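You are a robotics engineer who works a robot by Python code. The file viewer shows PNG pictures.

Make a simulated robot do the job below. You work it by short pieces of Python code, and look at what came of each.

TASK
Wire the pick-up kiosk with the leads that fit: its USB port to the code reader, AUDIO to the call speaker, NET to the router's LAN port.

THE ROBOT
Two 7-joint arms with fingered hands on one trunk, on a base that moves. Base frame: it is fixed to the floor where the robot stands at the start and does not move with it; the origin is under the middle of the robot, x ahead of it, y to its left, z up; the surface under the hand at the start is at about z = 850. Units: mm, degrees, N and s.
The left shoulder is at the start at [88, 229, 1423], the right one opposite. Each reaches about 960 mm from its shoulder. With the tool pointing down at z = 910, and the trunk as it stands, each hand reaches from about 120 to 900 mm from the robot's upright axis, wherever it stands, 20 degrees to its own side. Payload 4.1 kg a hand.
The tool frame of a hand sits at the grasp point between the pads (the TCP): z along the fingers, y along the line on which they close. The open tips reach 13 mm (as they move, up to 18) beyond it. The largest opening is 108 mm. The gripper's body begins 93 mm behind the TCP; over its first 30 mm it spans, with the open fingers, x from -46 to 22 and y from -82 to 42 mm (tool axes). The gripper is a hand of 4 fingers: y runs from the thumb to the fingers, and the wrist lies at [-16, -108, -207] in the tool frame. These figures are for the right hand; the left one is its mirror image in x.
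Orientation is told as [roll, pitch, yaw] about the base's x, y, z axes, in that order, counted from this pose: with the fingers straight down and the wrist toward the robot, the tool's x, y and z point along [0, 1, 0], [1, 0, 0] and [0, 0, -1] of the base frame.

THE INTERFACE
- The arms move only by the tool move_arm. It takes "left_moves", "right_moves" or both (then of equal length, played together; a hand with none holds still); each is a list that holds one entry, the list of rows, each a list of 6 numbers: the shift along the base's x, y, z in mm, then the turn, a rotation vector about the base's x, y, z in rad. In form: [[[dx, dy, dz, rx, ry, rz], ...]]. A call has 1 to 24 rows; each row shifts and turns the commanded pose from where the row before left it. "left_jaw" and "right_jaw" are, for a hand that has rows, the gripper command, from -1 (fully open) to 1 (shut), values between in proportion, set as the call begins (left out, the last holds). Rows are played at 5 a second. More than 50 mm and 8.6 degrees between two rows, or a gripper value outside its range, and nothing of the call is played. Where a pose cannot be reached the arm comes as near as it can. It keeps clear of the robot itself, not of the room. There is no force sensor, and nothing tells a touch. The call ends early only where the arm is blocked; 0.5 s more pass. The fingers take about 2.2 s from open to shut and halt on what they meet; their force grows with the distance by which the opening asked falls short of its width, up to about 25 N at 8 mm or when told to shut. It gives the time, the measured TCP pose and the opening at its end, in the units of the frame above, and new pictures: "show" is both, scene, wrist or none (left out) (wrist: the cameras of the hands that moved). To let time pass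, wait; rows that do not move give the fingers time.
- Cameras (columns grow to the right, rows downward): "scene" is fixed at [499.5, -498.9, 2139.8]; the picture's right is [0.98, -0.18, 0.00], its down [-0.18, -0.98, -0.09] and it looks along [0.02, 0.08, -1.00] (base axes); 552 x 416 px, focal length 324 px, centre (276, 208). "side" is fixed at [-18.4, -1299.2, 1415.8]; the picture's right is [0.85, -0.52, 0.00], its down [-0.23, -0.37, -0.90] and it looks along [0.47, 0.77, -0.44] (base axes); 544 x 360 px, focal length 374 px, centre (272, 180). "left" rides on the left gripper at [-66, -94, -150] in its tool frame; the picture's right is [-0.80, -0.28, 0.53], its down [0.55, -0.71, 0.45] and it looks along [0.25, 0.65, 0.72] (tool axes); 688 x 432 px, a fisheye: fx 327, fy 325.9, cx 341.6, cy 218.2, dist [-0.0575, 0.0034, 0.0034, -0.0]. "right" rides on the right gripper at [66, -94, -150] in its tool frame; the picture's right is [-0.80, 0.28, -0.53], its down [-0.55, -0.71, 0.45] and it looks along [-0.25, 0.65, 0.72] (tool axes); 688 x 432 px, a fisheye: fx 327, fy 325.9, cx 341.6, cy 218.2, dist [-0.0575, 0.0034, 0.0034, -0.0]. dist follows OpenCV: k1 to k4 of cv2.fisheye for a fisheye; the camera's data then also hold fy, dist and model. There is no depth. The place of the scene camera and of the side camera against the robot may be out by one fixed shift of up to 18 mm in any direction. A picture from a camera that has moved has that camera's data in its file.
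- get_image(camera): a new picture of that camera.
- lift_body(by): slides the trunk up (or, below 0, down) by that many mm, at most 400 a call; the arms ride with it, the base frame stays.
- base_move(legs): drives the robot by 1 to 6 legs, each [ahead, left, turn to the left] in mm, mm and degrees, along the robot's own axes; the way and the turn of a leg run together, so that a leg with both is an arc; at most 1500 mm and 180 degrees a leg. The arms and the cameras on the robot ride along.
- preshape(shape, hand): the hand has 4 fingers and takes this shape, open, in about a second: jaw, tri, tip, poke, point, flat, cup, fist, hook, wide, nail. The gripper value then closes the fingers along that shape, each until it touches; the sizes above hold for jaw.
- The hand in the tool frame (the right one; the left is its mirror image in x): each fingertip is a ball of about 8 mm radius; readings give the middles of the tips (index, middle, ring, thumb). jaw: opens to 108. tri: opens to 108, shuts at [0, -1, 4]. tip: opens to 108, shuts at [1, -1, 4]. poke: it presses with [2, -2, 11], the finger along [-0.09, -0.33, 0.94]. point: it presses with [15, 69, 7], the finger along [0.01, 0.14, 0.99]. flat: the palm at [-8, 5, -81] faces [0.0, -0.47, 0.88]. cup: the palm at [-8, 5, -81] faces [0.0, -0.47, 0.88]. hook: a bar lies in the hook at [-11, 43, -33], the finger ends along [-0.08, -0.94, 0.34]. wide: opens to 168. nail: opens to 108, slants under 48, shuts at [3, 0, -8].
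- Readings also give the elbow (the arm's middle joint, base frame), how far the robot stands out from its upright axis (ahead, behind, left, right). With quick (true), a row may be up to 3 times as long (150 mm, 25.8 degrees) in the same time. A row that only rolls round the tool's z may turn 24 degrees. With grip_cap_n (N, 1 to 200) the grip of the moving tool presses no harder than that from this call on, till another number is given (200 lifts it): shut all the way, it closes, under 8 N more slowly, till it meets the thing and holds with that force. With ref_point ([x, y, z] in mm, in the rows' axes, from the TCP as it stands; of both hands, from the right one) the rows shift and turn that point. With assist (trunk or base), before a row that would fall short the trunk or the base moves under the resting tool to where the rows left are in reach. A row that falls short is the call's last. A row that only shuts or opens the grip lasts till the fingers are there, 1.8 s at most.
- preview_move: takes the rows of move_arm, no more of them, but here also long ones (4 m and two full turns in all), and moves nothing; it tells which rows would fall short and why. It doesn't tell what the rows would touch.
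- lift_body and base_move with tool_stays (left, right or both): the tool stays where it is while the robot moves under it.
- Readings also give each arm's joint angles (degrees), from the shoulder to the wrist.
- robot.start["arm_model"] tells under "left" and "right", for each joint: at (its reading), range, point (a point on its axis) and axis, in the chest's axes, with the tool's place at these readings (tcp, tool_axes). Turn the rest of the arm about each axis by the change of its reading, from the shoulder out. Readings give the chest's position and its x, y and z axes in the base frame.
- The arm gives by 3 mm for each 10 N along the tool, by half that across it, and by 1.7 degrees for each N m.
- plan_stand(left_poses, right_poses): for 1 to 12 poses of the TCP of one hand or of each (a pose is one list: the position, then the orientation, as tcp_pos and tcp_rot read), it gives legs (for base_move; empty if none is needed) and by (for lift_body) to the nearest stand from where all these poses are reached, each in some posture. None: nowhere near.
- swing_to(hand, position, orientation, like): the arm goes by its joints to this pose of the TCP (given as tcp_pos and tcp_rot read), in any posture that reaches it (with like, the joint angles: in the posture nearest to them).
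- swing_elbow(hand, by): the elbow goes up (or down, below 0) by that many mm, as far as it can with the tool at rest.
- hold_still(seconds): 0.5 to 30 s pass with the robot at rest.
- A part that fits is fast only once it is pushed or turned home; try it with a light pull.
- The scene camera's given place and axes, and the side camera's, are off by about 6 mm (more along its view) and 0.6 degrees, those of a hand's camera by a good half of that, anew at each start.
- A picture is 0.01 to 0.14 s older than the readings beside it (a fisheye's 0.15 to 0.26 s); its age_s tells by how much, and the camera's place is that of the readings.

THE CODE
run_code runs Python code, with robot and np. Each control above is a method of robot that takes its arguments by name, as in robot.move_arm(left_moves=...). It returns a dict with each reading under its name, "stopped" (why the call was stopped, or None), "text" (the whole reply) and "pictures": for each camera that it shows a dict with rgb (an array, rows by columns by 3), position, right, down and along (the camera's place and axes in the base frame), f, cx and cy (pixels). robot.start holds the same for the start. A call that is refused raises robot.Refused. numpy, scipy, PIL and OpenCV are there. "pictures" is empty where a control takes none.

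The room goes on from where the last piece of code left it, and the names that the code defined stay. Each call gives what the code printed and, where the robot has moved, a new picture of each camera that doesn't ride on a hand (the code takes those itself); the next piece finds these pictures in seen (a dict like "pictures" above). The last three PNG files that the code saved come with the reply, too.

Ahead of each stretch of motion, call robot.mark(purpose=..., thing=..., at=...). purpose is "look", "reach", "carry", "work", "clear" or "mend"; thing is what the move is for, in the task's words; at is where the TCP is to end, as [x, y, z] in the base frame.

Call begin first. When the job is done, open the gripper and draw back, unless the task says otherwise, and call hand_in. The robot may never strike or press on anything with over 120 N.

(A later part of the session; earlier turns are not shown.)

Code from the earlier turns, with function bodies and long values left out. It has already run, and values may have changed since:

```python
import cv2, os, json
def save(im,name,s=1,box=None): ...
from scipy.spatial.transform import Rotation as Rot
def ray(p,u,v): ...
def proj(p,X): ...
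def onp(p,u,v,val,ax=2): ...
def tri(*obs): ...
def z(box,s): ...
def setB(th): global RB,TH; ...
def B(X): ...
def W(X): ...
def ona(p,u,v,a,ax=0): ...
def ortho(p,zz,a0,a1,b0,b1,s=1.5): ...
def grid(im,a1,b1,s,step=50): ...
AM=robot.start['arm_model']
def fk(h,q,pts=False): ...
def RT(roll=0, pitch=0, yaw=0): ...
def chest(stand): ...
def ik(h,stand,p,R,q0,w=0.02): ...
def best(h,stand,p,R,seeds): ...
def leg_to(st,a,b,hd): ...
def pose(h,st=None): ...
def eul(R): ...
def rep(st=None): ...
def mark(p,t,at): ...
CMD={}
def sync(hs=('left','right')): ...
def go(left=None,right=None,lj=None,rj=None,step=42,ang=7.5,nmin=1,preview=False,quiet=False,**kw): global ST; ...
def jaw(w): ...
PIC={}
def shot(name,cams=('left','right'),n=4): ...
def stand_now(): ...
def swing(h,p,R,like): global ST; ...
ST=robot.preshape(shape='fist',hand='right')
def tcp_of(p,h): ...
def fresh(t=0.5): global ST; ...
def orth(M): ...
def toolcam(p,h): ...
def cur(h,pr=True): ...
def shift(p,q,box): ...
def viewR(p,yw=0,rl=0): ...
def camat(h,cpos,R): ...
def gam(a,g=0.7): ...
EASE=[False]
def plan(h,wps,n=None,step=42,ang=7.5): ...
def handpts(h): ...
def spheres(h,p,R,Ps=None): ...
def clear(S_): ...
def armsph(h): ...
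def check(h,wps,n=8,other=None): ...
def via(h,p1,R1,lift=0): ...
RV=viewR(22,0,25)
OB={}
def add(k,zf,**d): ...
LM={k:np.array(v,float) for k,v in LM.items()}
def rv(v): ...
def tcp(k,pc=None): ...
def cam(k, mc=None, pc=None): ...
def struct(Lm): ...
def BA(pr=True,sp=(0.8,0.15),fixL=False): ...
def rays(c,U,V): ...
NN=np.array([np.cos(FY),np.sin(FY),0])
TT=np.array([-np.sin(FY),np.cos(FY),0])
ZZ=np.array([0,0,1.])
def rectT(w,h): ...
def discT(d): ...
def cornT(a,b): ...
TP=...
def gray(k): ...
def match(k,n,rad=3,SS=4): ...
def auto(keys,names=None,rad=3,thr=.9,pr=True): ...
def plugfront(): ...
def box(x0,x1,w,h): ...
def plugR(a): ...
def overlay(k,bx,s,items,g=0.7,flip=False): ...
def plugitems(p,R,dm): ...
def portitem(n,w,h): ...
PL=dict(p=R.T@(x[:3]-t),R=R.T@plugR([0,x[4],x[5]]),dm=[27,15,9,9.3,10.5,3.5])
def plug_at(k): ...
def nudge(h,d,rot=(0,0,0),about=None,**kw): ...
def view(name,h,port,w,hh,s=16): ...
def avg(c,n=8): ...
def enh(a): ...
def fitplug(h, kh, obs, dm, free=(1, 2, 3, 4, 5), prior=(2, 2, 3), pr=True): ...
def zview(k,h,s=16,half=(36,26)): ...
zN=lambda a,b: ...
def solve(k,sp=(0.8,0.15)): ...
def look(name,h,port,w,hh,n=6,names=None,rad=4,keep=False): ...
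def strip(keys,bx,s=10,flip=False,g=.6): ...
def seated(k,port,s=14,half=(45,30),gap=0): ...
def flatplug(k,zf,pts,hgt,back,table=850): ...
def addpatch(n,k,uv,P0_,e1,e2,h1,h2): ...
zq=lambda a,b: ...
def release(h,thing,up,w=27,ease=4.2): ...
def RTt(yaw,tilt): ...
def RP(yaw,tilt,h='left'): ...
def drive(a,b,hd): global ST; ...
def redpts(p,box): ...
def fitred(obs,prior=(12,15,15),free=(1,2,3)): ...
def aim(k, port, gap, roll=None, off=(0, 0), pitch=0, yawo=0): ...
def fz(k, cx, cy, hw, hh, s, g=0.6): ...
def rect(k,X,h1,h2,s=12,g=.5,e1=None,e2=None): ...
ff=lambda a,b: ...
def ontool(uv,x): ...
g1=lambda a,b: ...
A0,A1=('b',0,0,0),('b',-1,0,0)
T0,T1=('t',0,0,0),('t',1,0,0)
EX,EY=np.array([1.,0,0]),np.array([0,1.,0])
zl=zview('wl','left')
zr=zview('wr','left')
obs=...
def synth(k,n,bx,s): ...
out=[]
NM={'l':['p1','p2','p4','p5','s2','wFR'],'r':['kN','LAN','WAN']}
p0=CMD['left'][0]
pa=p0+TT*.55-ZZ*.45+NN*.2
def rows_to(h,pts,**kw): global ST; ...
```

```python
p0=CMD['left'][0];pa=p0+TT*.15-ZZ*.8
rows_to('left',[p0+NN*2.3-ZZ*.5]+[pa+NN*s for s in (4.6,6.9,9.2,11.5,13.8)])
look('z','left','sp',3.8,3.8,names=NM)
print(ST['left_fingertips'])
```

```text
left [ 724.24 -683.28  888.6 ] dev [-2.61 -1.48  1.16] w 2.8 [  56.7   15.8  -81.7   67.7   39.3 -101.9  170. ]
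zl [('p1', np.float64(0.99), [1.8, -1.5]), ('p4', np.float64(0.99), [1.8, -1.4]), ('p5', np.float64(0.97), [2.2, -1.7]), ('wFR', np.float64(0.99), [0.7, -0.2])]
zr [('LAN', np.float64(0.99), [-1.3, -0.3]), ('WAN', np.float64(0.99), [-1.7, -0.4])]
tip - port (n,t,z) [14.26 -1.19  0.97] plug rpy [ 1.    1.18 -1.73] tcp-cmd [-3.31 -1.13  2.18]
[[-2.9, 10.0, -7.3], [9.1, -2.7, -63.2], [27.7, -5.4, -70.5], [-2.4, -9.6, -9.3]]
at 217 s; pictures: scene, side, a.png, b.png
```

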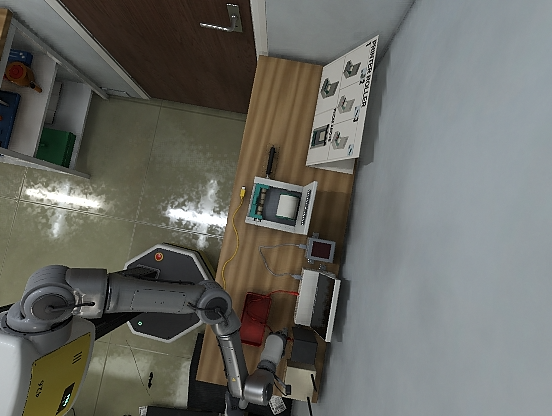

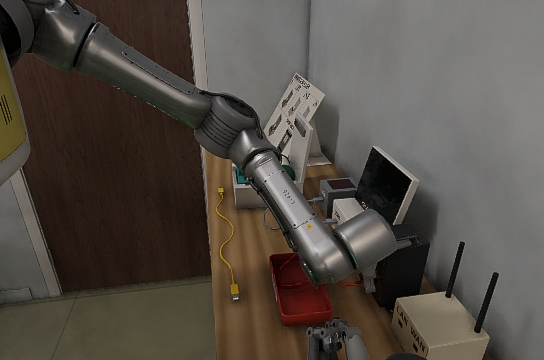

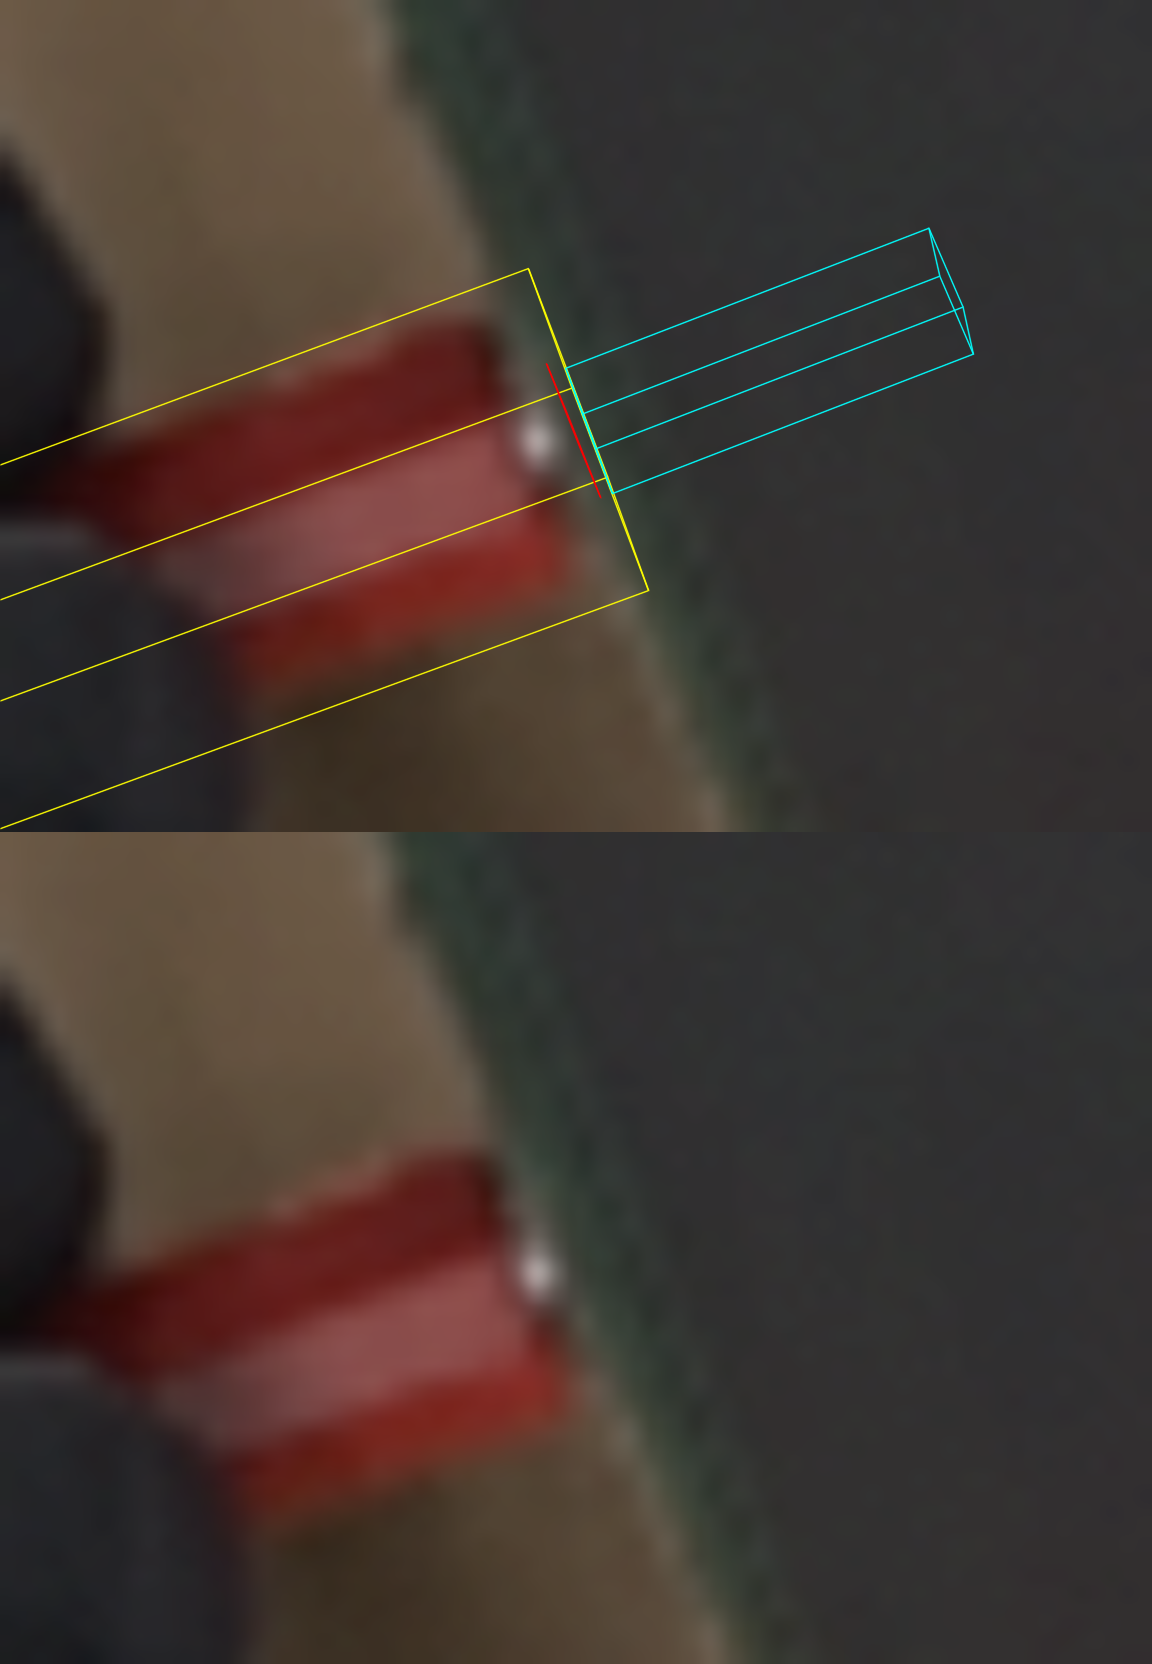

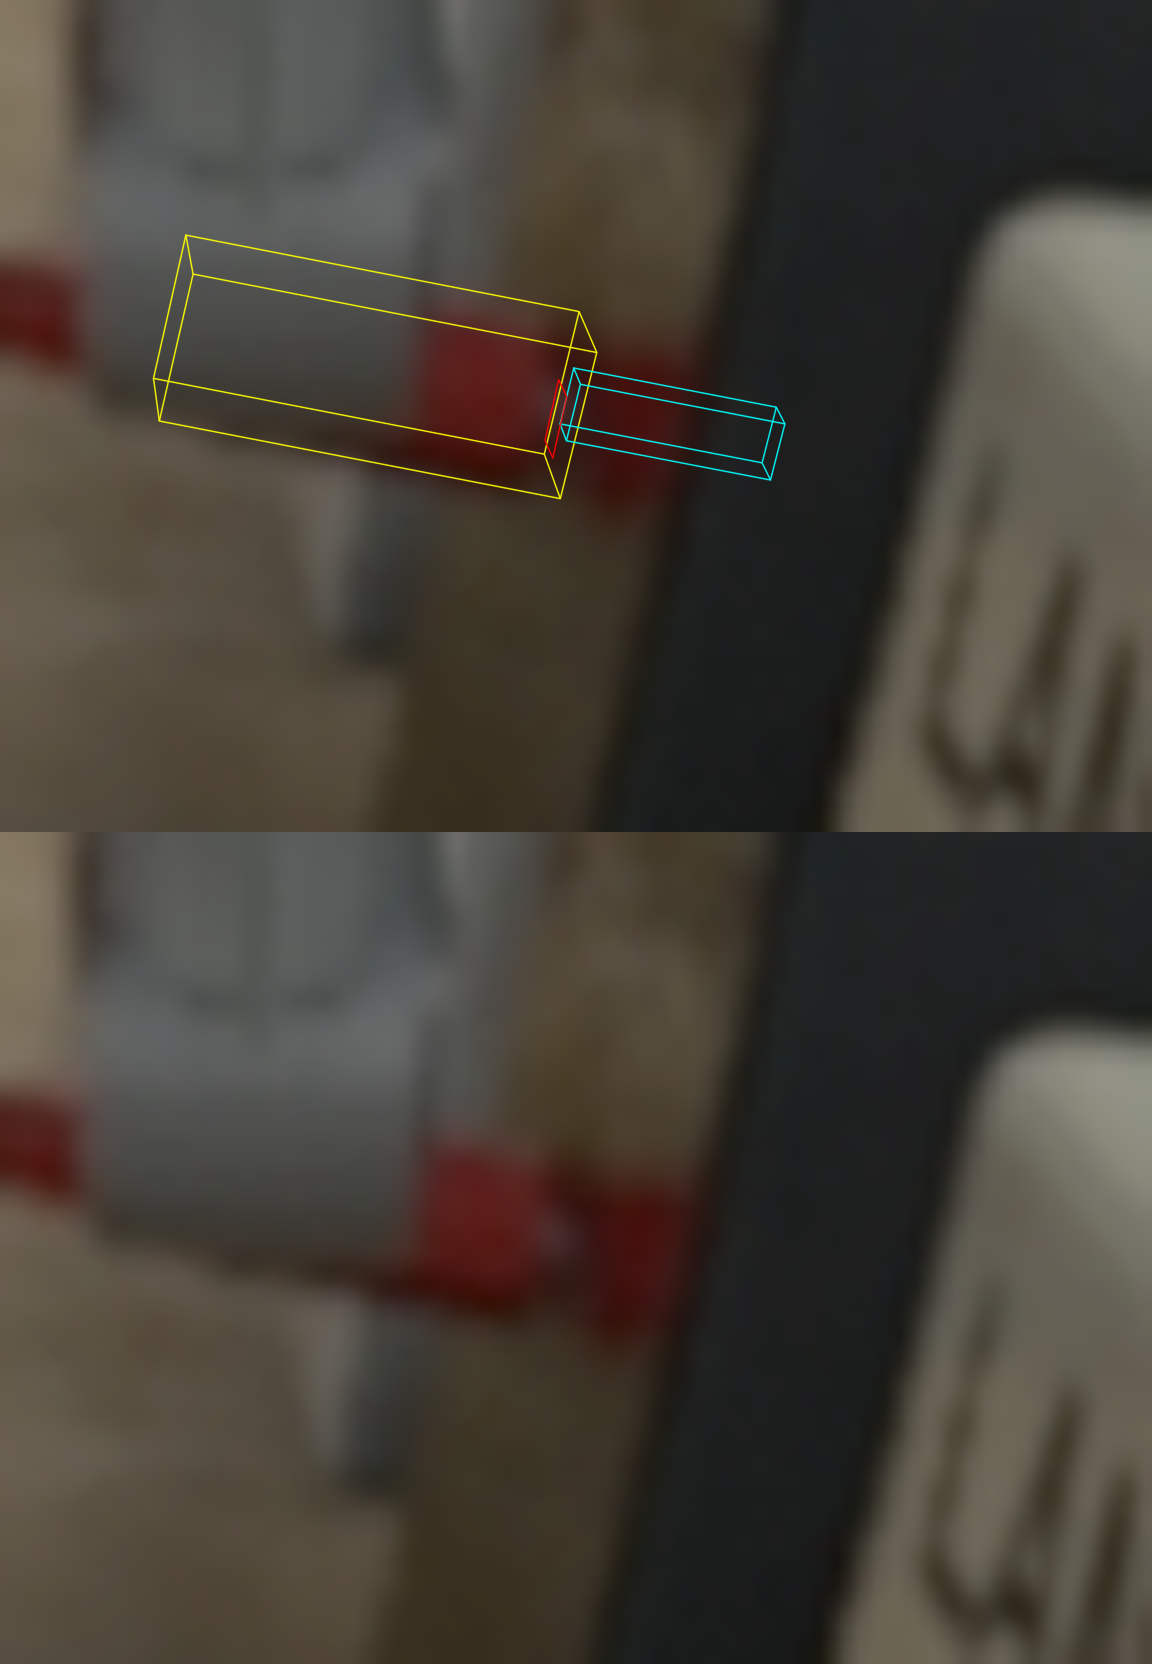

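```python
p0=CMD['left'][0]
rows_to('left',[p0+NN*1.2+TT*.7-ZZ*.7,p0+NN*2.5+TT*.9-ZZ*.9])
look('aa','left','sp',3.8,3.8,names=NM)
print(ST['left_fingertips'])
```

```text
left [ 724.84 -682.31  888.2 ] dev [-4.52 -1.37  1.66] w 2.5 [  56.7   15.7  -81.7   67.3   39.2 -101.6  169.8]
aal [('p1', np.float64(0.99), [0.8, -1.5]), ('p2', np.float64(0.91), [0.9, -1.5]), ('p4', np.float64(0.99), [0.7, -1.5]), ('p5', np.float64(0.96), [1.5, -1.9]), ('wFR', np.float64(0.98), [1.2, 0.2])]
aar [('LAN', np.float64(0.99), [-0.9, 1.5]), ('WAN', np.float64(0.99), [-1.2, 1.7])]
tip - port (n,t,z) [15.82 -0.74 -0.01] plug rpy [ 1.07  1.26 -1.73] tcp-cmd [-4.26 -1.57  2.14]
[[-2.9, 10.0, -7.3], [9.1, -2.7, -63.2], [27.7, -5.4, -70.5], [-2.4, -9.6, -9.3]]
at 218 s; pictures: scene, side, a.png, b.png
```

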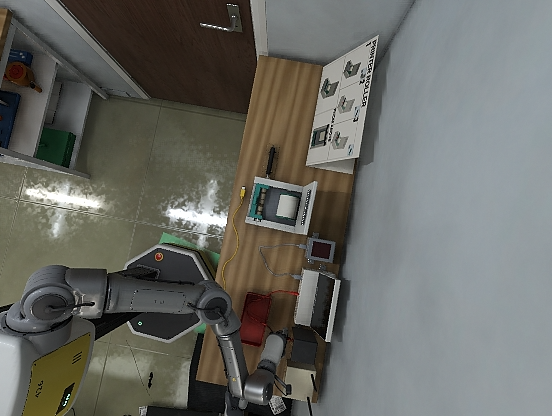

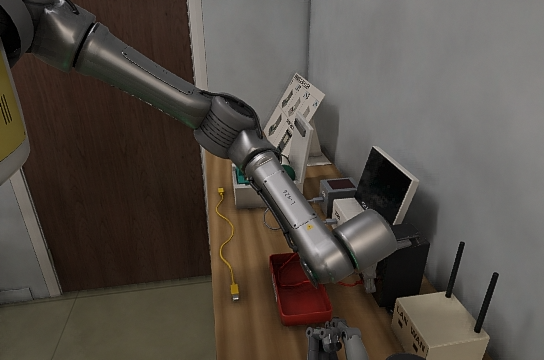

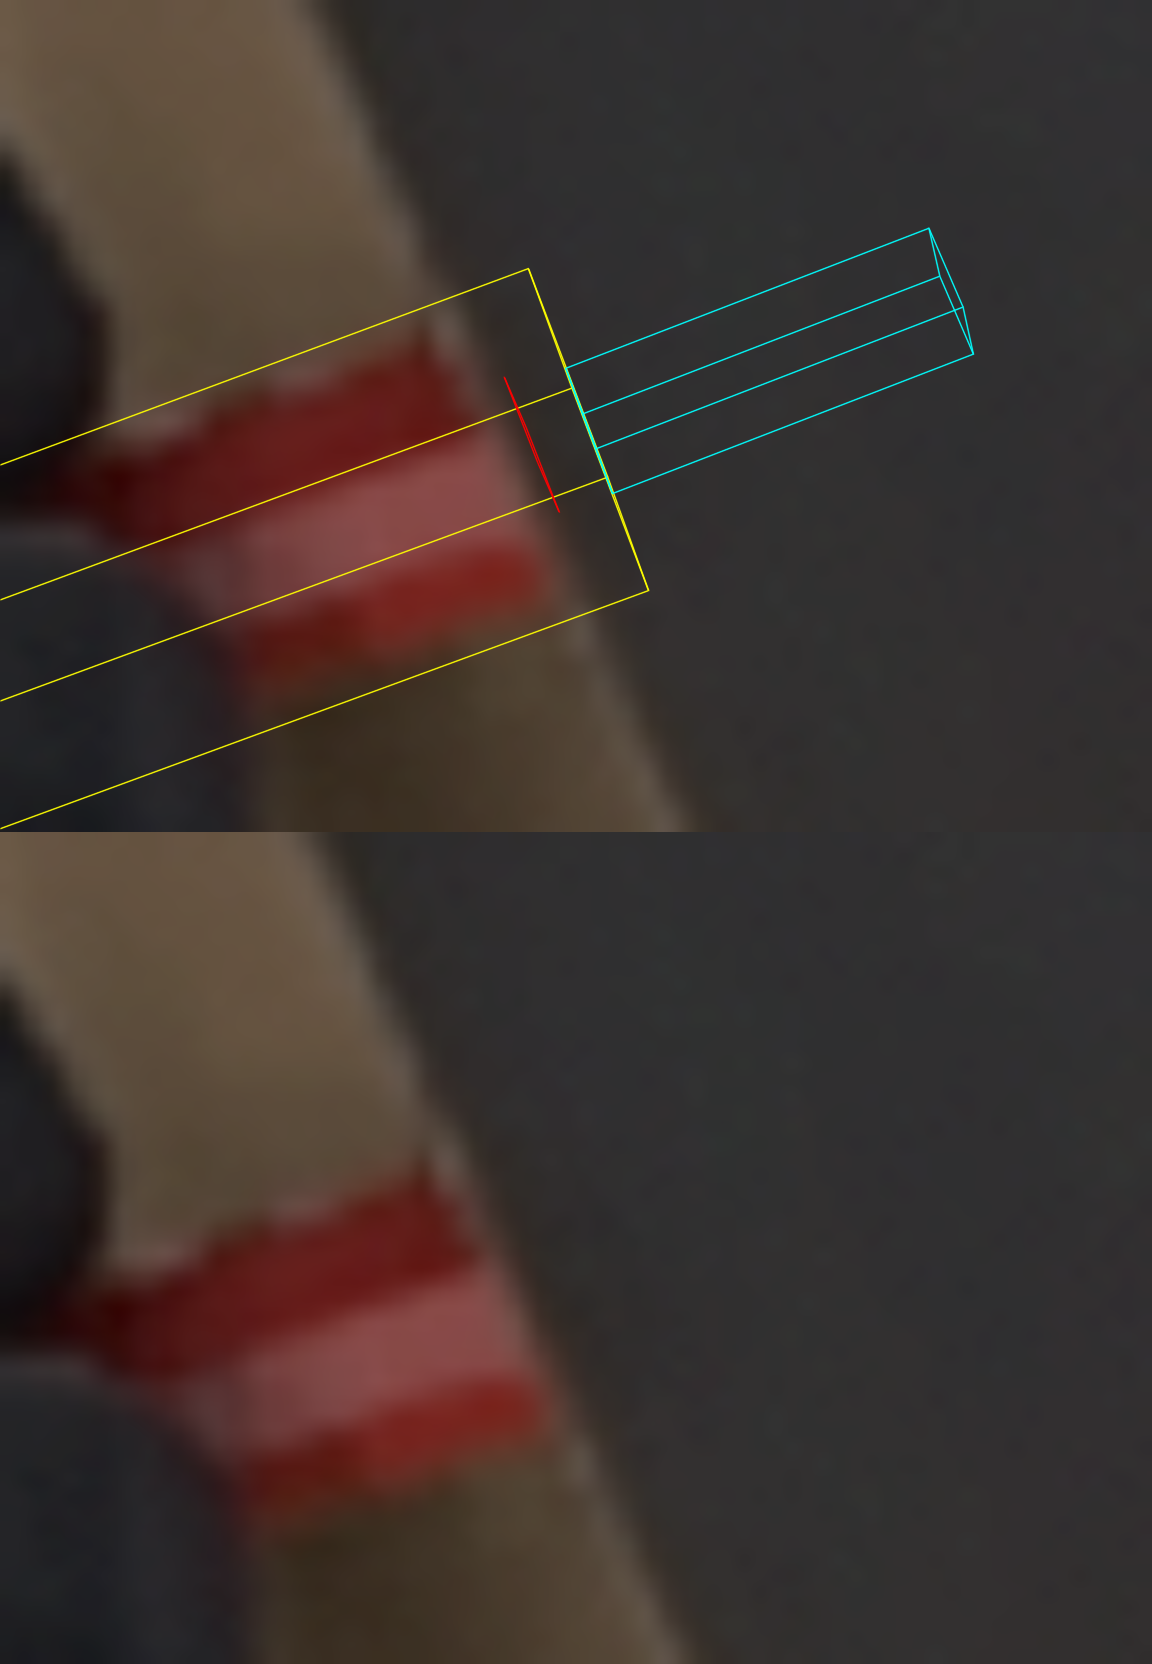

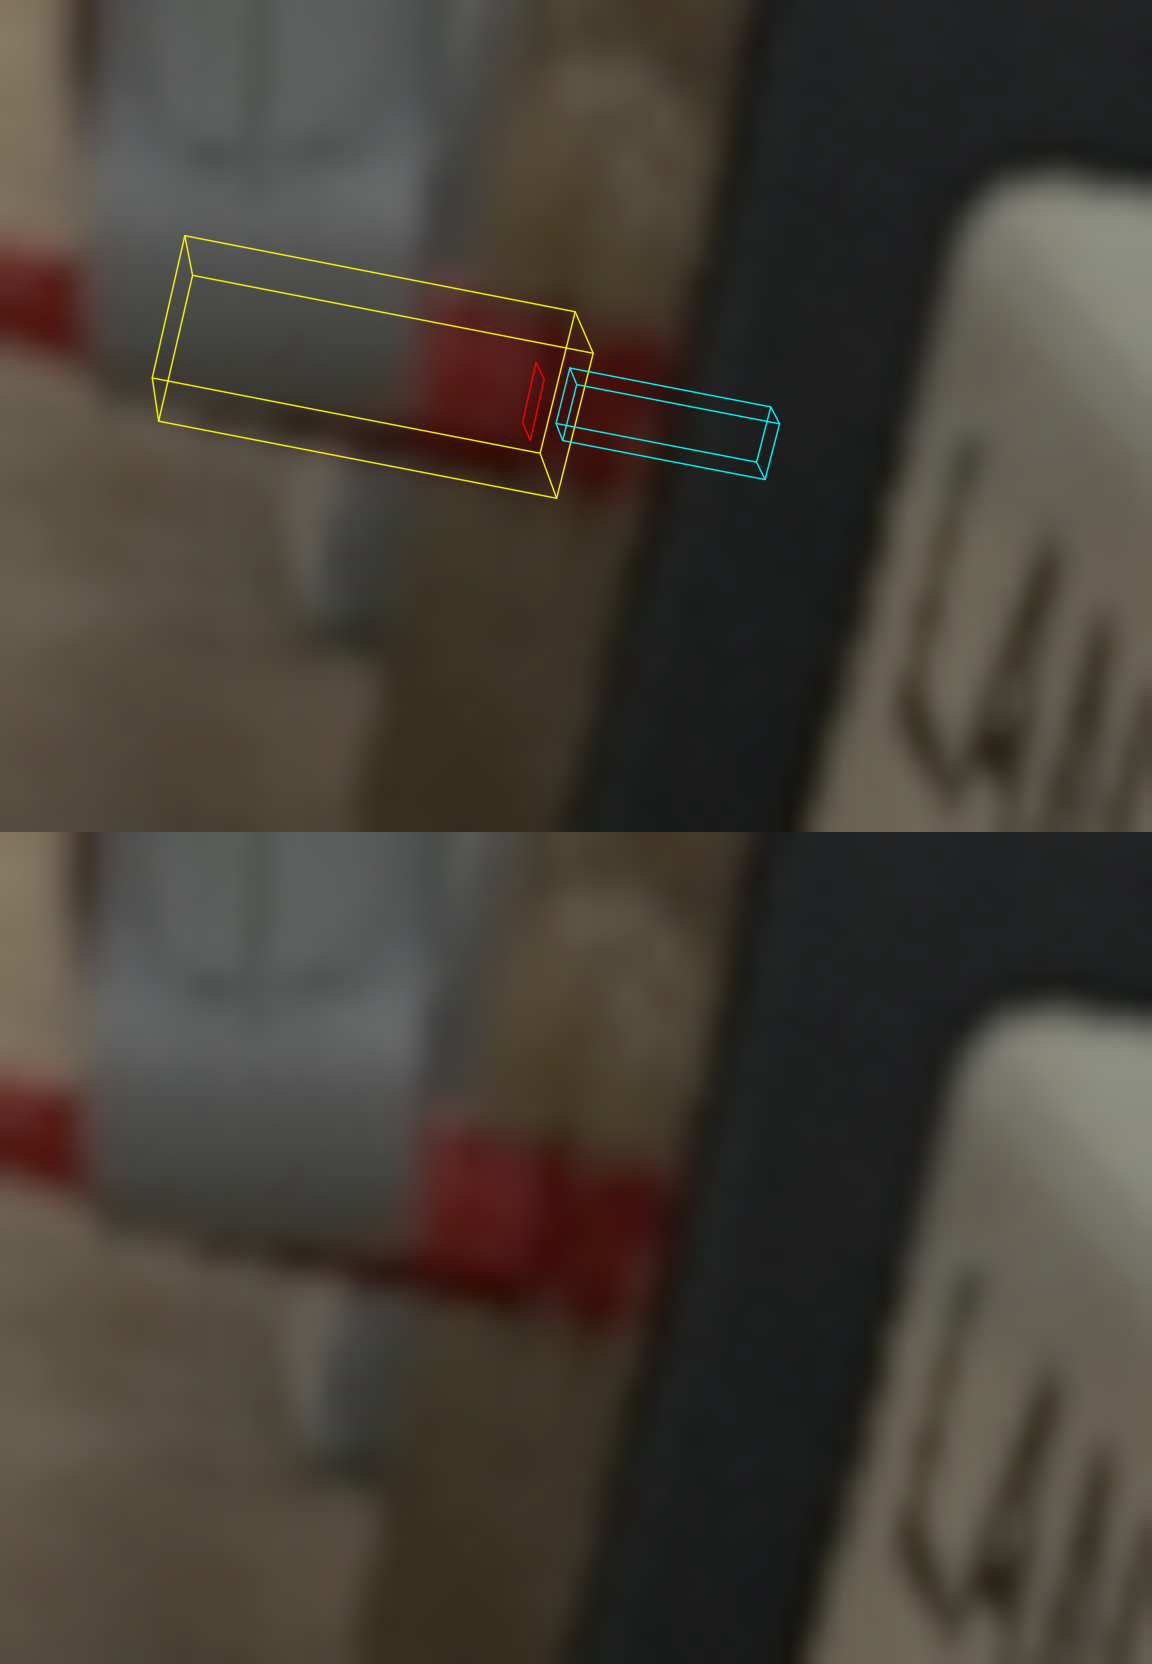

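```python
def release(h,thing,up,w=27,ease=4.2,lat=(0,0)):
    EASE[0]=False
    nudge(h,-NN*ease+TT*lat[0]+ZZ*lat[1],step=2.5,quiet=True)
    nudge(h,-NN*7,step=1.8,**{h[0]+'j':1.0},grip_cap_n=2,quiet=True)
    mark('clear',thing,up[-1][0])
    nudge(h,[0,0,0],**{h[0]+'j':jaw(w)},grip_cap_n=25,quiet=True)
    EASE[0]=True
    go(**{h:[(CMD[h][0]+[-5,0,25],None)]+up},step=22)
release('left','call speaker plug',[((672,-680,945),RP(76,10))],w=22,ease=4.6,lat=(-.7,.9))
shot('ab',n=6)
for k in ['abl','abr']:
    auto([k],{'l':['kN','sL','LAN','p1','p2','p4','p5','s2','s3','wFR'],'r':['kN','LAN','WAN']}[k[-1]],4,thr=.87);solve(k)
PL['dm']=[26,9,9,13.9,3.5,3.5]
save(seated('abl','sp',s=12),'a.png');save(seated('abr','sp',s=12),'b.png')
save(np.vstack([gam(PIC['abl']['rgb'],.8),gam(PIC['abr']['rgb'],.8)[::-1,::-1]]),'c.png',1.5)
```

```text
left [ 673.85 -680.8   944.8 ] [-10.    0.2  75.8] dev [ 1.85 -0.8  -0.2 ] [-0.19  0.05 -0.2 ] w 22.8 q [  56.9   26.3  -80.8   93.6   39.9 -110.1  162.8]
abl [('kN', np.float64(0.99), [0.4, 0.6]), ('LAN', np.float64(0.99), [-1.8, 0.2]), ('p1', np.float64(0.99), [-1.4, 0.6]), ('p4', np.float64(0.99), [-1.5, 0.7]), ('p5', np.float64(0.98), [-1.3, 0.3]), ('s2', np.float64(0.92), [1.5, 1.2]), ('s3', np.float64(0.88), [1.4, 1.5]), ('wFR', np.float64(0.99), [1.9, 0.6])]
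abr [('kN', np.float64(0.96), [-0.7, -0.8]), ('LAN', np.float64(0.99), [-0.7, -1.5]), ('WAN', np.float64(0.99), [-0.5, -1.9])]
at 223 s; pictures: scene, side, a.png, b.png, c.png
```

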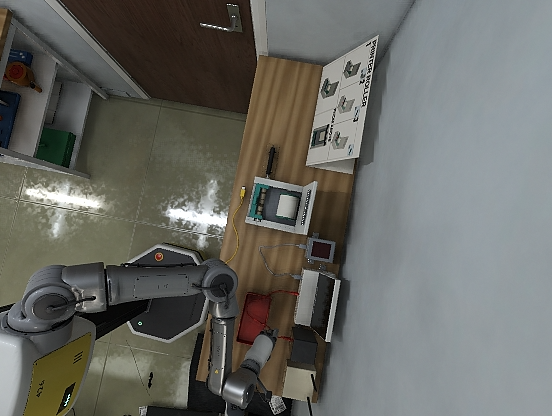

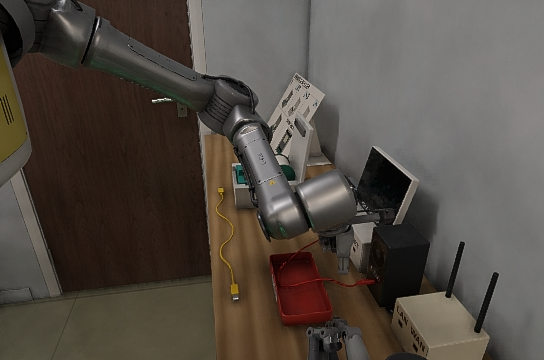

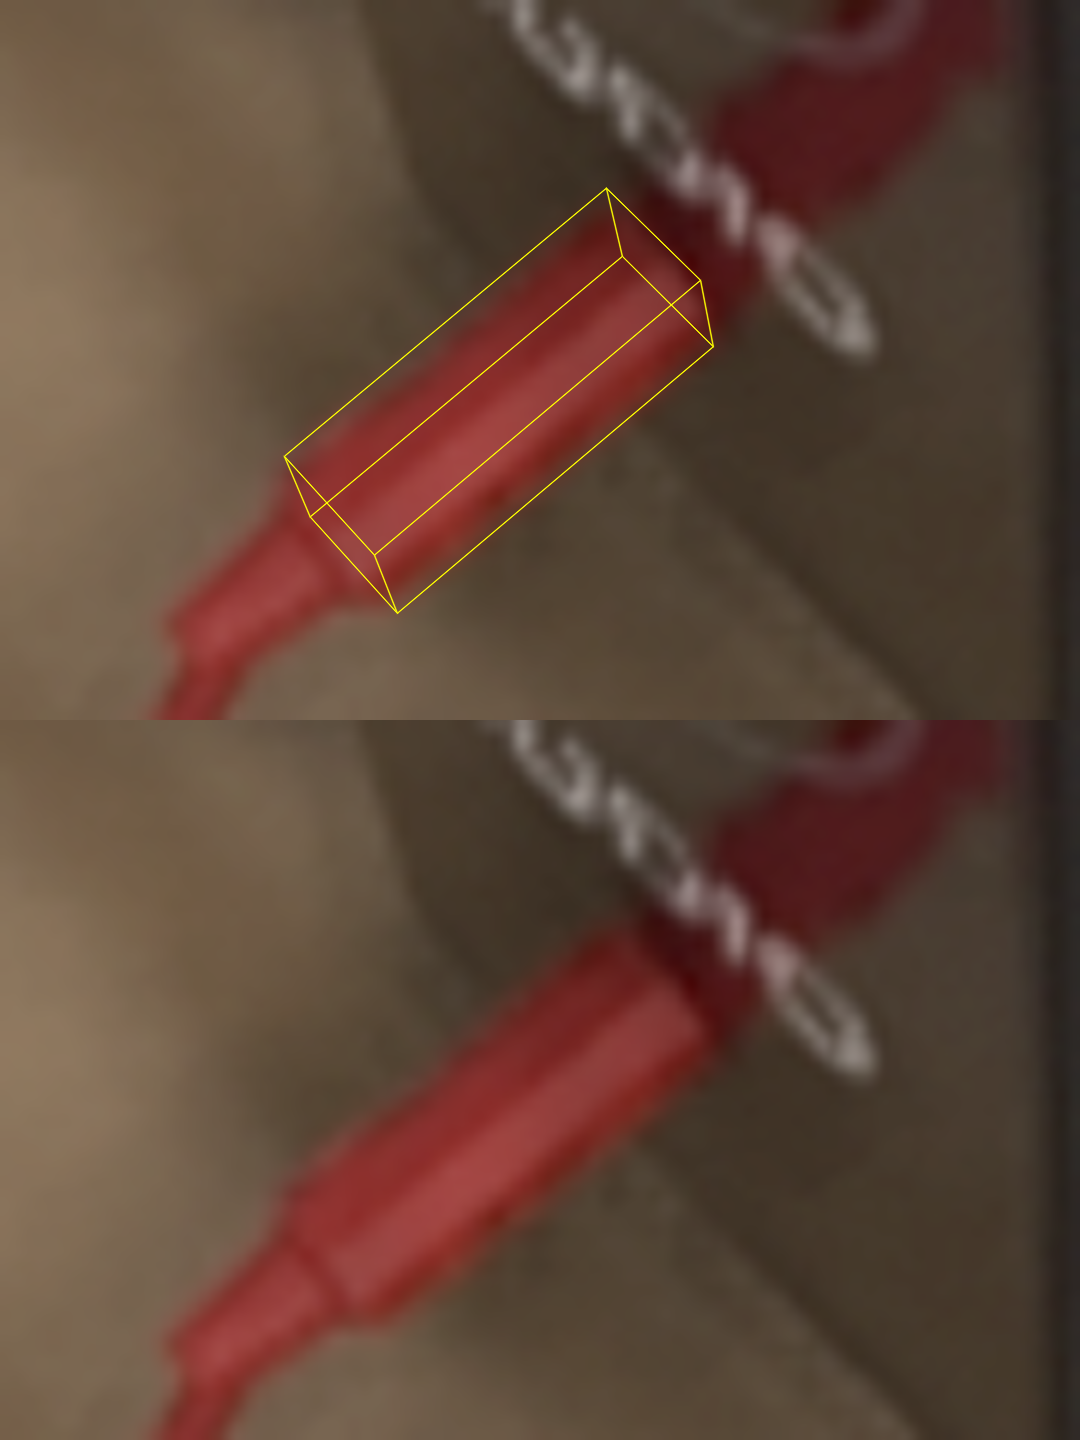

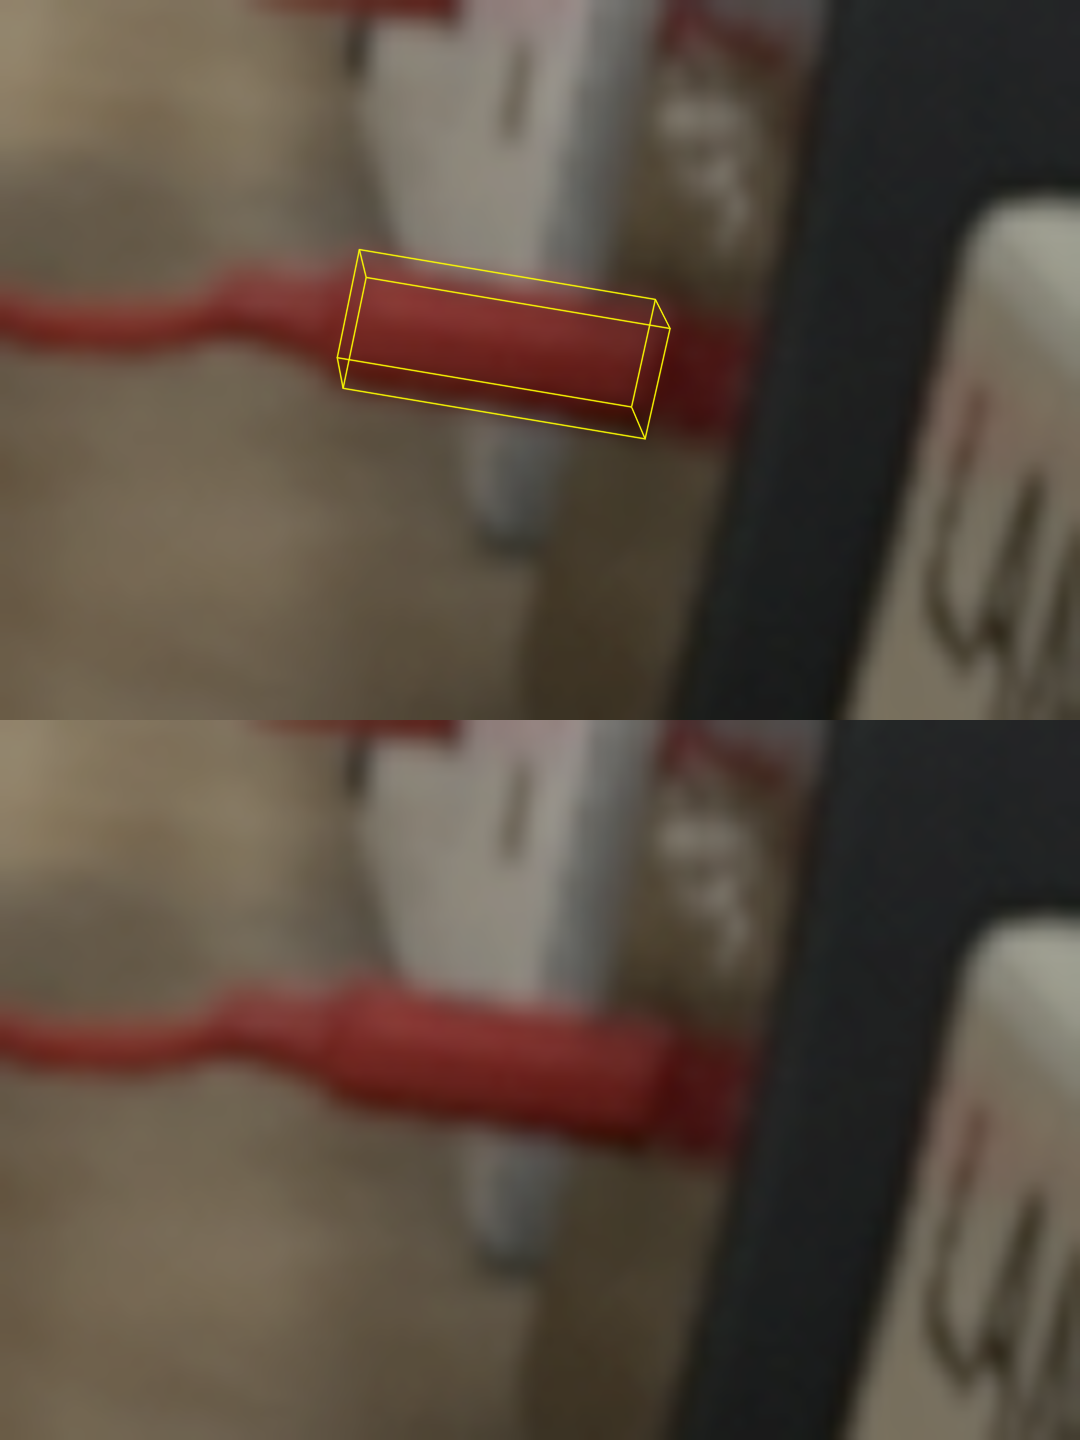

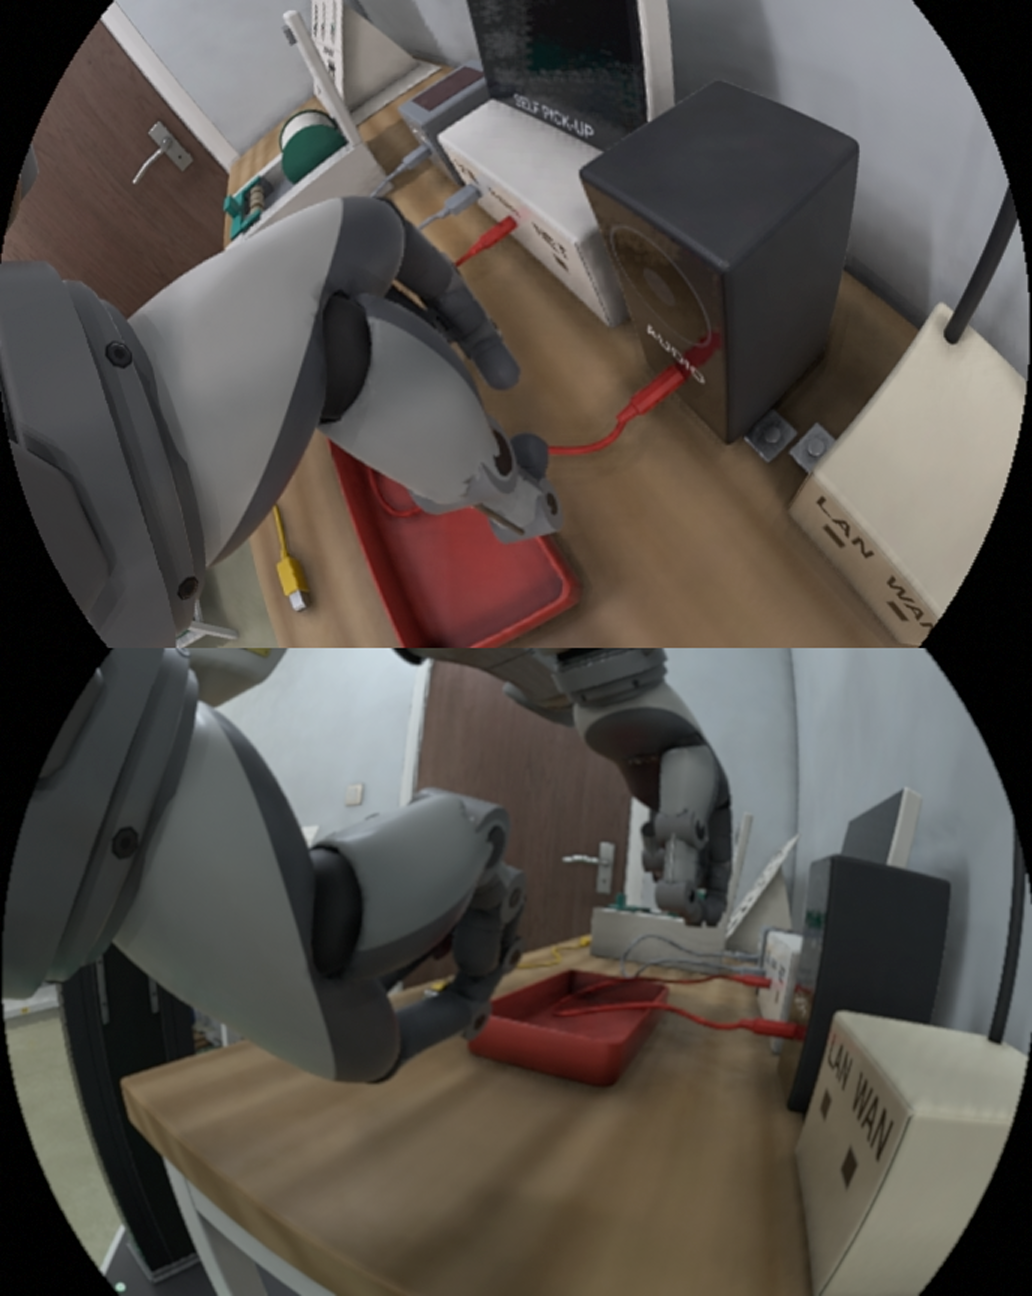

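```python
im,f1=fz('rl',195,385,36,24,14);im2,f2=fz('abl',195,390,36,24,14);save(np.vstack([im,im2]),'a.png')
print(stand_now())
sn=stand_now()
def postures(h,sn,p,R,n=40,seed=0):
    rg=np.array(AM[h]['range']);rs=np.random.RandomState(seed);out=[]
    for i in range(n):
        q0=rg[:,0]+rs.rand(7)*(rg[:,1]-rg[:,0]);q0[:4]=[60,35,-80,90]+rs.randn(4)*25
        q,e,m,Ps=ik(h,sn,p,R,q0,w=.002)
        if e<1.5 and not any(abs(q-o[0]).max()<25 for o in out): out.append((q,m,Ps[3]))
    return out
for dz in [0,-45,-80]:
    s2=list(sn);s2[3]+=dz
    for nm,p,R in [('LAN standoff',(662,-796,895),RP(80,3)),('LAN 5',(708,-796,886),RP(89,0)),('LAN in',(727,-796,886),RP(89,0)),('LAN in t8',(727,-796,886),RP(89,8))]:
        print(dz,nm,[(q.round().astype(int).tolist(),round(m)) for q,m,e in postures('left',s2,p,R,12)])
```

```text
(np.float64(37.76105264710801), np.float64(-745.7165969072852), np.float64(-4.899999999999999), 1391.3)
0 LAN standoff [([77, 1, -105, 38, -104, 87, -35], 24), ([44, -11, -44, 49, -4, -109, 134], 6), ([66, 5, -91, 63, 57, -101, 163], 9)]
0 LAN 5 []
0 LAN in []
0 LAN in t8 [([70, -11, -106, 23, 73, -86, 154], 12)]
-45 LAN standoff [([83, 5, -107, 46, -98, 88, -32], 27), ([42, -15, -32, 54, -19, -114, 124], 1), ([78, 8, -102, 72, 74, -96, 170], 2)]
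-45 LAN 5 [([76, -8, -78, 9, -125, 93, -51], 7), ([64, -8, -64, 33, 36, -106, 145], 9), ([77, -2, -103, 42, 82, -94, 157], 15)]
-45 LAN in []
-45 LAN in t8 [([77, -6, -94, 15, -113, 89, -42], 13), ([60, -9, -56, 34, 21, -103, 147], 12), ([66, -3, -79, 42, 48, -101, 157], 14)]
-80 LAN standoff [([88, 7, -109, 51, -94, 89, -31], 26), ([42, -19, -22, 56, -31, -115, 117], 0), ([98, 4, -125, 77, 101, -76, 172], 0)]
-80 LAN 5 [([82, -2, -101, 21, -98, 94, -46], 19), ([60, -10, -45, 37, 14, -113, 139], 2), ([85, 1, -109, 51, 92, -92, 161], 11)]
-80 LAN in [([69, -6, -69, 33, 45, -106, 145], 9), ([81, -2, -105, 40, 87, -94, 154], 18)]
-80 LAN in t8 [([82, -1, -102, 25, -102, 91, -38], 22), ([57, -11, -40, 38, 2, -109, 140], 6), ([79, 3, -99, 54, 74, -96, 167], 5)]
at 223 s; pictures: a.png
```

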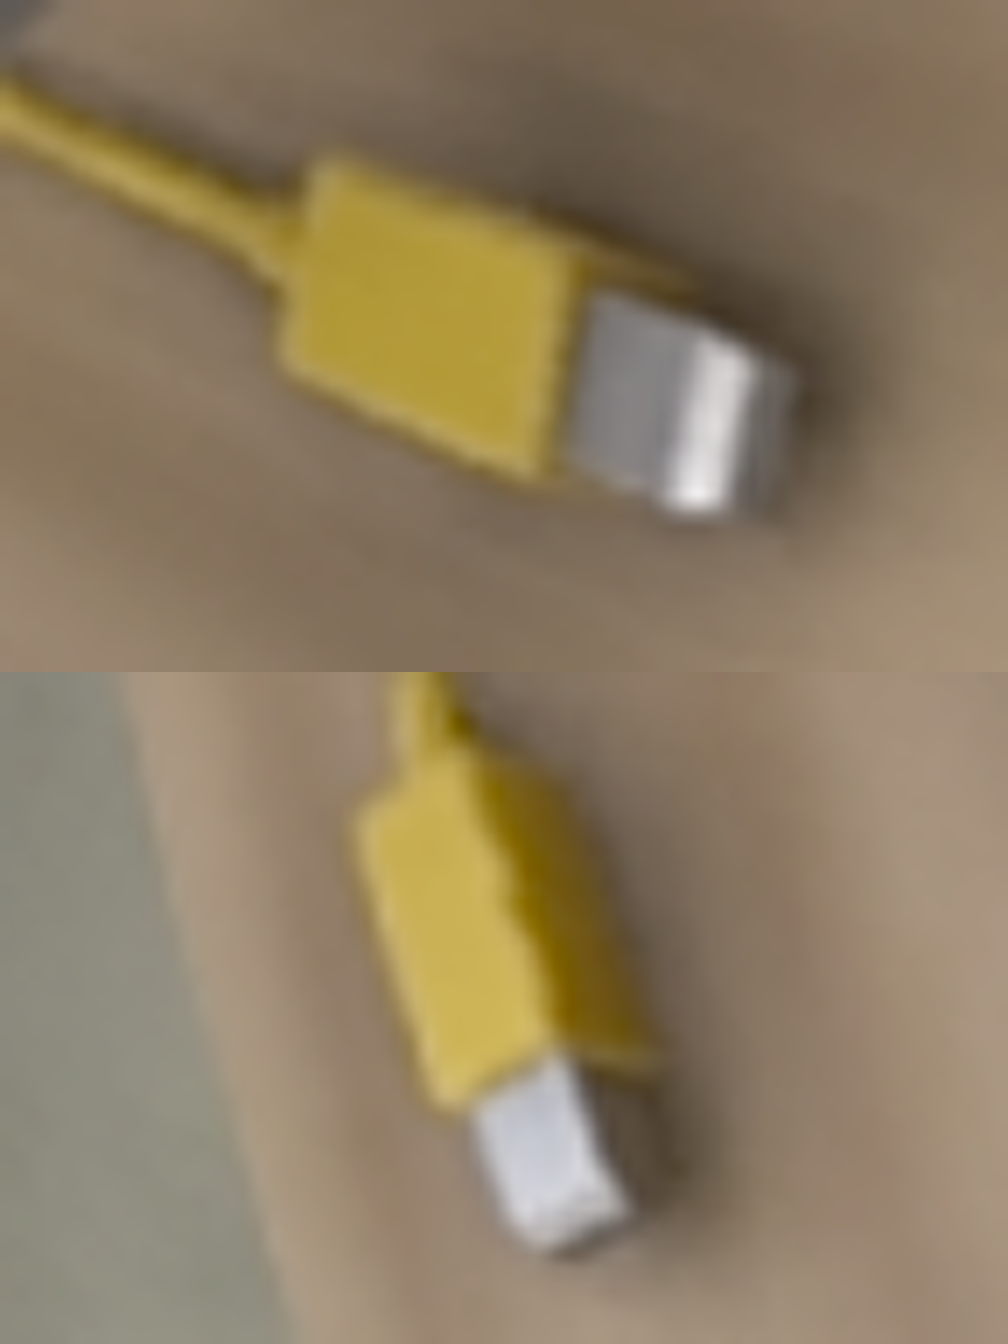

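```python
Q=[]
for a_,b_ in [((325,158),(470,745)),((578,248),(560,1040)),((535,482),(438,1112)),((278,352),(355,815))]:
    X,e=tri((cam('rl'),*f1(*a_)),(cam('abl'),*f2(b_[0],b_[1]-672)));Q.append(X);print(X,e)
Q=np.array(Q);fr=(Q[1]+Q[2])/2;re=(Q[0]+Q[3])/2;dY=fr-re;print(fr,np.linalg.norm(dY),np.linalg.norm(Q[1]-Q[2]),np.degrees(np.arctan2(dY[1],dY[0])))
s2=list(sn);s2[3]-=70
for nm,h,p,R in [('pick1','left',(465,-605,850),RP(0,8)),('hov1','left',(465,-605,895),RP(0,8)),('mid','left',(520,-780,900),RP(30,8)),('LAN so','left',(662,-796,895),RP(80,8)),('LAN 5','left',(705,-796,886),RP(89,8)),('LAN in','left',(727,-796,886),RP(89,8)),
    ('pick2','left',(488,-490,850),RP(185,4)),('mid2','left',(570,-540,950),RP(135,4)),('NET so','left',(662,-574,895),RP(95,4)),('NET in','left',(729,-574,886),RP(89,4)),
    ('vLAN','right',(607,-927,970),RV),('vNET','right',(607,-705,970),RV)]:
    print(nm,[(q.round().astype(int).tolist(),round(m)) for q,m,e in postures(h,s2,p,R,14)])
```

```text
[ 471.31 -607.11  861.38] [0.2, 0.2]
[ 471.77 -634.65  862.22] [0.0, 0.0]
[ 455.69 -633.79  861.45] [0.1, 0.1]
[ 456.95 -606.79  861.99] [0.1, 0.1]
[ 463.73 -634.22  861.83] 27.273545007589096 16.120879444796945 -90.8366931859899
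pick1 [([5, 47, -60, 131, -8, -75, 81], 13), ([-12, 22, -35, 130, -9, -76, 47], 14)]
hov1 [([27, 58, -55, 136, -162, 79, -96], 2), ([1, 40, -49, 137, -5, -83, 69], 7), ([-12, 13, -29, 136, -9, -85, 35], 8), ([51, 61, -84, 136, -163, 76, -74], 1)]
mid [([94, 15, -114, 105, -125, 79, -20], 33), ([62, 25, -99, 121, 28, -106, 151], 9), ([3, -10, -27, 121, 144, 99, -130], 13), ([6, -8, -46, 107, -37, -100, 73], 15)]
LAN so [([87, 7, -109, 55, -98, 87, -24], 28), ([39, -16, -29, 60, -27, -114, 122], 1), ([109, -10, -146, 77, 121, -56, 172], 0), ([71, 11, -90, 79, 59, -107, 172], 0)]
LAN 5 [([83, 1, -105, 33, -99, 90, -32], 24), ([51, -14, -34, 43, -9, -111, 137], 4), ([93, -1, -127, 60, 104, -78, 172], 0), ([77, 5, -98, 60, 72, -98, 171], 1)]
LAN in [([81, -2, -101, 23, -104, 90, -39], 21), ([58, -10, -45, 38, 8, -108, 142], 7), ([76, 2, -95, 51, 68, -98, 165], 7)]
pick2 [([60, 56, -96, 84, -71, 79, 43], 36), ([60, 58, -90, 107, 105, -78, -114], 37)]
mid2 [([86, 45, -111, 85, -76, 89, 13], 26), ([86, 47, -107, 109, 104, -89, -145], 26)]
NET so [([83, 35, -109, 73, -99, 86, -20], 29), ([31, -15, 4, 75, -52, -109, 99], 6), ([58, 37, -78, 96, 57, -113, 172], 0)]
NET in [([80, 31, -106, 59, -103, 84, -35], 31), ([39, -10, 4, 61, -45, -103, 101], 12), ([69, 34, -93, 82, 63, -97, 163], 9)]
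vLAN [([39, 48, -69, 65, -24, 70, -94], 45), ([77, 42, -128, 63, -148, -73, 65], 16), ([28, 39, -26, 81, 122, -80, 120], 35)]
vNET [([39, 27, -62, 68, -42, 54, -78], 50), ([35, 26, -44, 88, 113, -56, 132], 40), ([54, 34, -91, 76, -4, 42, -101], 56), ([82, 25, -124, 68, -137, -54, 63], 23)]
at 223 s; pictures: none, as the robot has not moved
```

```python
from scipy.optimize import minimize
def best(h,sn,p,R,q0):
    q,e,m,Ps=ik(h,sn,p,R,np.array(q0,float),w=.002)
    c,Rc=chest(sn);pt=Rc.T@(np.array(p,float)-c);Rt=Rc.T@R;rg=np.array(AM[h]['range'])
    def eq(x):
        T,Rq=fk(h,x[:7]);return np.r_[T-pt,200*Rot.from_matrix(Rq@Rt.T).as_rotvec()]
    s=minimize(lambda x:-x[7],np.r_[q,m],constraints=[dict(type='eq',fun=eq),dict(type='ineq',fun=lambda x:np.r_[x[:7]-rg[:,0]-x[7],rg[:,1]-x[:7]-x[7]])],method='SLSQP',options=dict(maxiter=60))
    return (s.x[:7].round().astype(int).tolist(),round(s.x[7])) if abs(eq(s.x)).max()<.5 else None
for dz in [0,-25,-45,-65]:
    s2=list(sn);s2[3]+=dz
    for t_ in [3,8,14]:
        print(dz,t_,[(lambda r:r and r[1])(best('left',s2,p,RP(y,t_),[66,0,-80,55,48,-101,157])) for p,y in [((600,-800,900),55),((668,-796,893),78),((704,-796,886),89),((728,-796,886),89)]],
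          'flipped pick',best('left',s2,(464,-613,850),RP(-.8,t_),[51,61,-84,136,-160,76,-74]))
```

```text
0 3 [14, 13, 16, None] flipped pick ([87, 11, -148, 117, -165, 71, -7], -1)
0 8 [12, 10, 16, None] flipped pick ([-20, 2, -1, 118, -171, 63, -179], -7)
0 14 [16, 12, 14, 15] flipped pick ([-18, 10, -4, 116, -162, 59, -170], 2)
-25 3 [12, 11, 15, None] flipped pick ([90, 12, -147, 121, -164, 72, -7], 0)
-25 8 [11, 9, 10, 17] flipped pick ([-19, 1, 0, 122, -171, 67, -179], -7)
-25 14 [14, 10, 11, 14] flipped pick ([-18, 9, -2, 120, -162, 64, -170], 2)
-45 3 [11, 9, 13, 18] flipped pick ([92, 14, -146, 124, -163, 72, -7], 1)
-45 8 [10, 7, 8, 14] flipped pick ([3, 43, -35, 126, -170, 71, -121], -6)
-45 14 [12, 8, 9, 12] flipped pick ([-18, 10, -2, 123, -162, 68, -169], 2)
-65 3 [10, 8, 11, 16] flipped pick ([95, 15, -146, 127, -163, 73, -7], 1)
-65 8 [8, 6, 7, 12] flipped pick ([14, 51, -46, 129, -168, 74, -108], -4)
-65 14 [7, 4, 7, 10] flipped pick ([-14, 21, -9, 127, -162, 70, -155], 2)
at 223 s; pictures: none, as the robot has not moved
```

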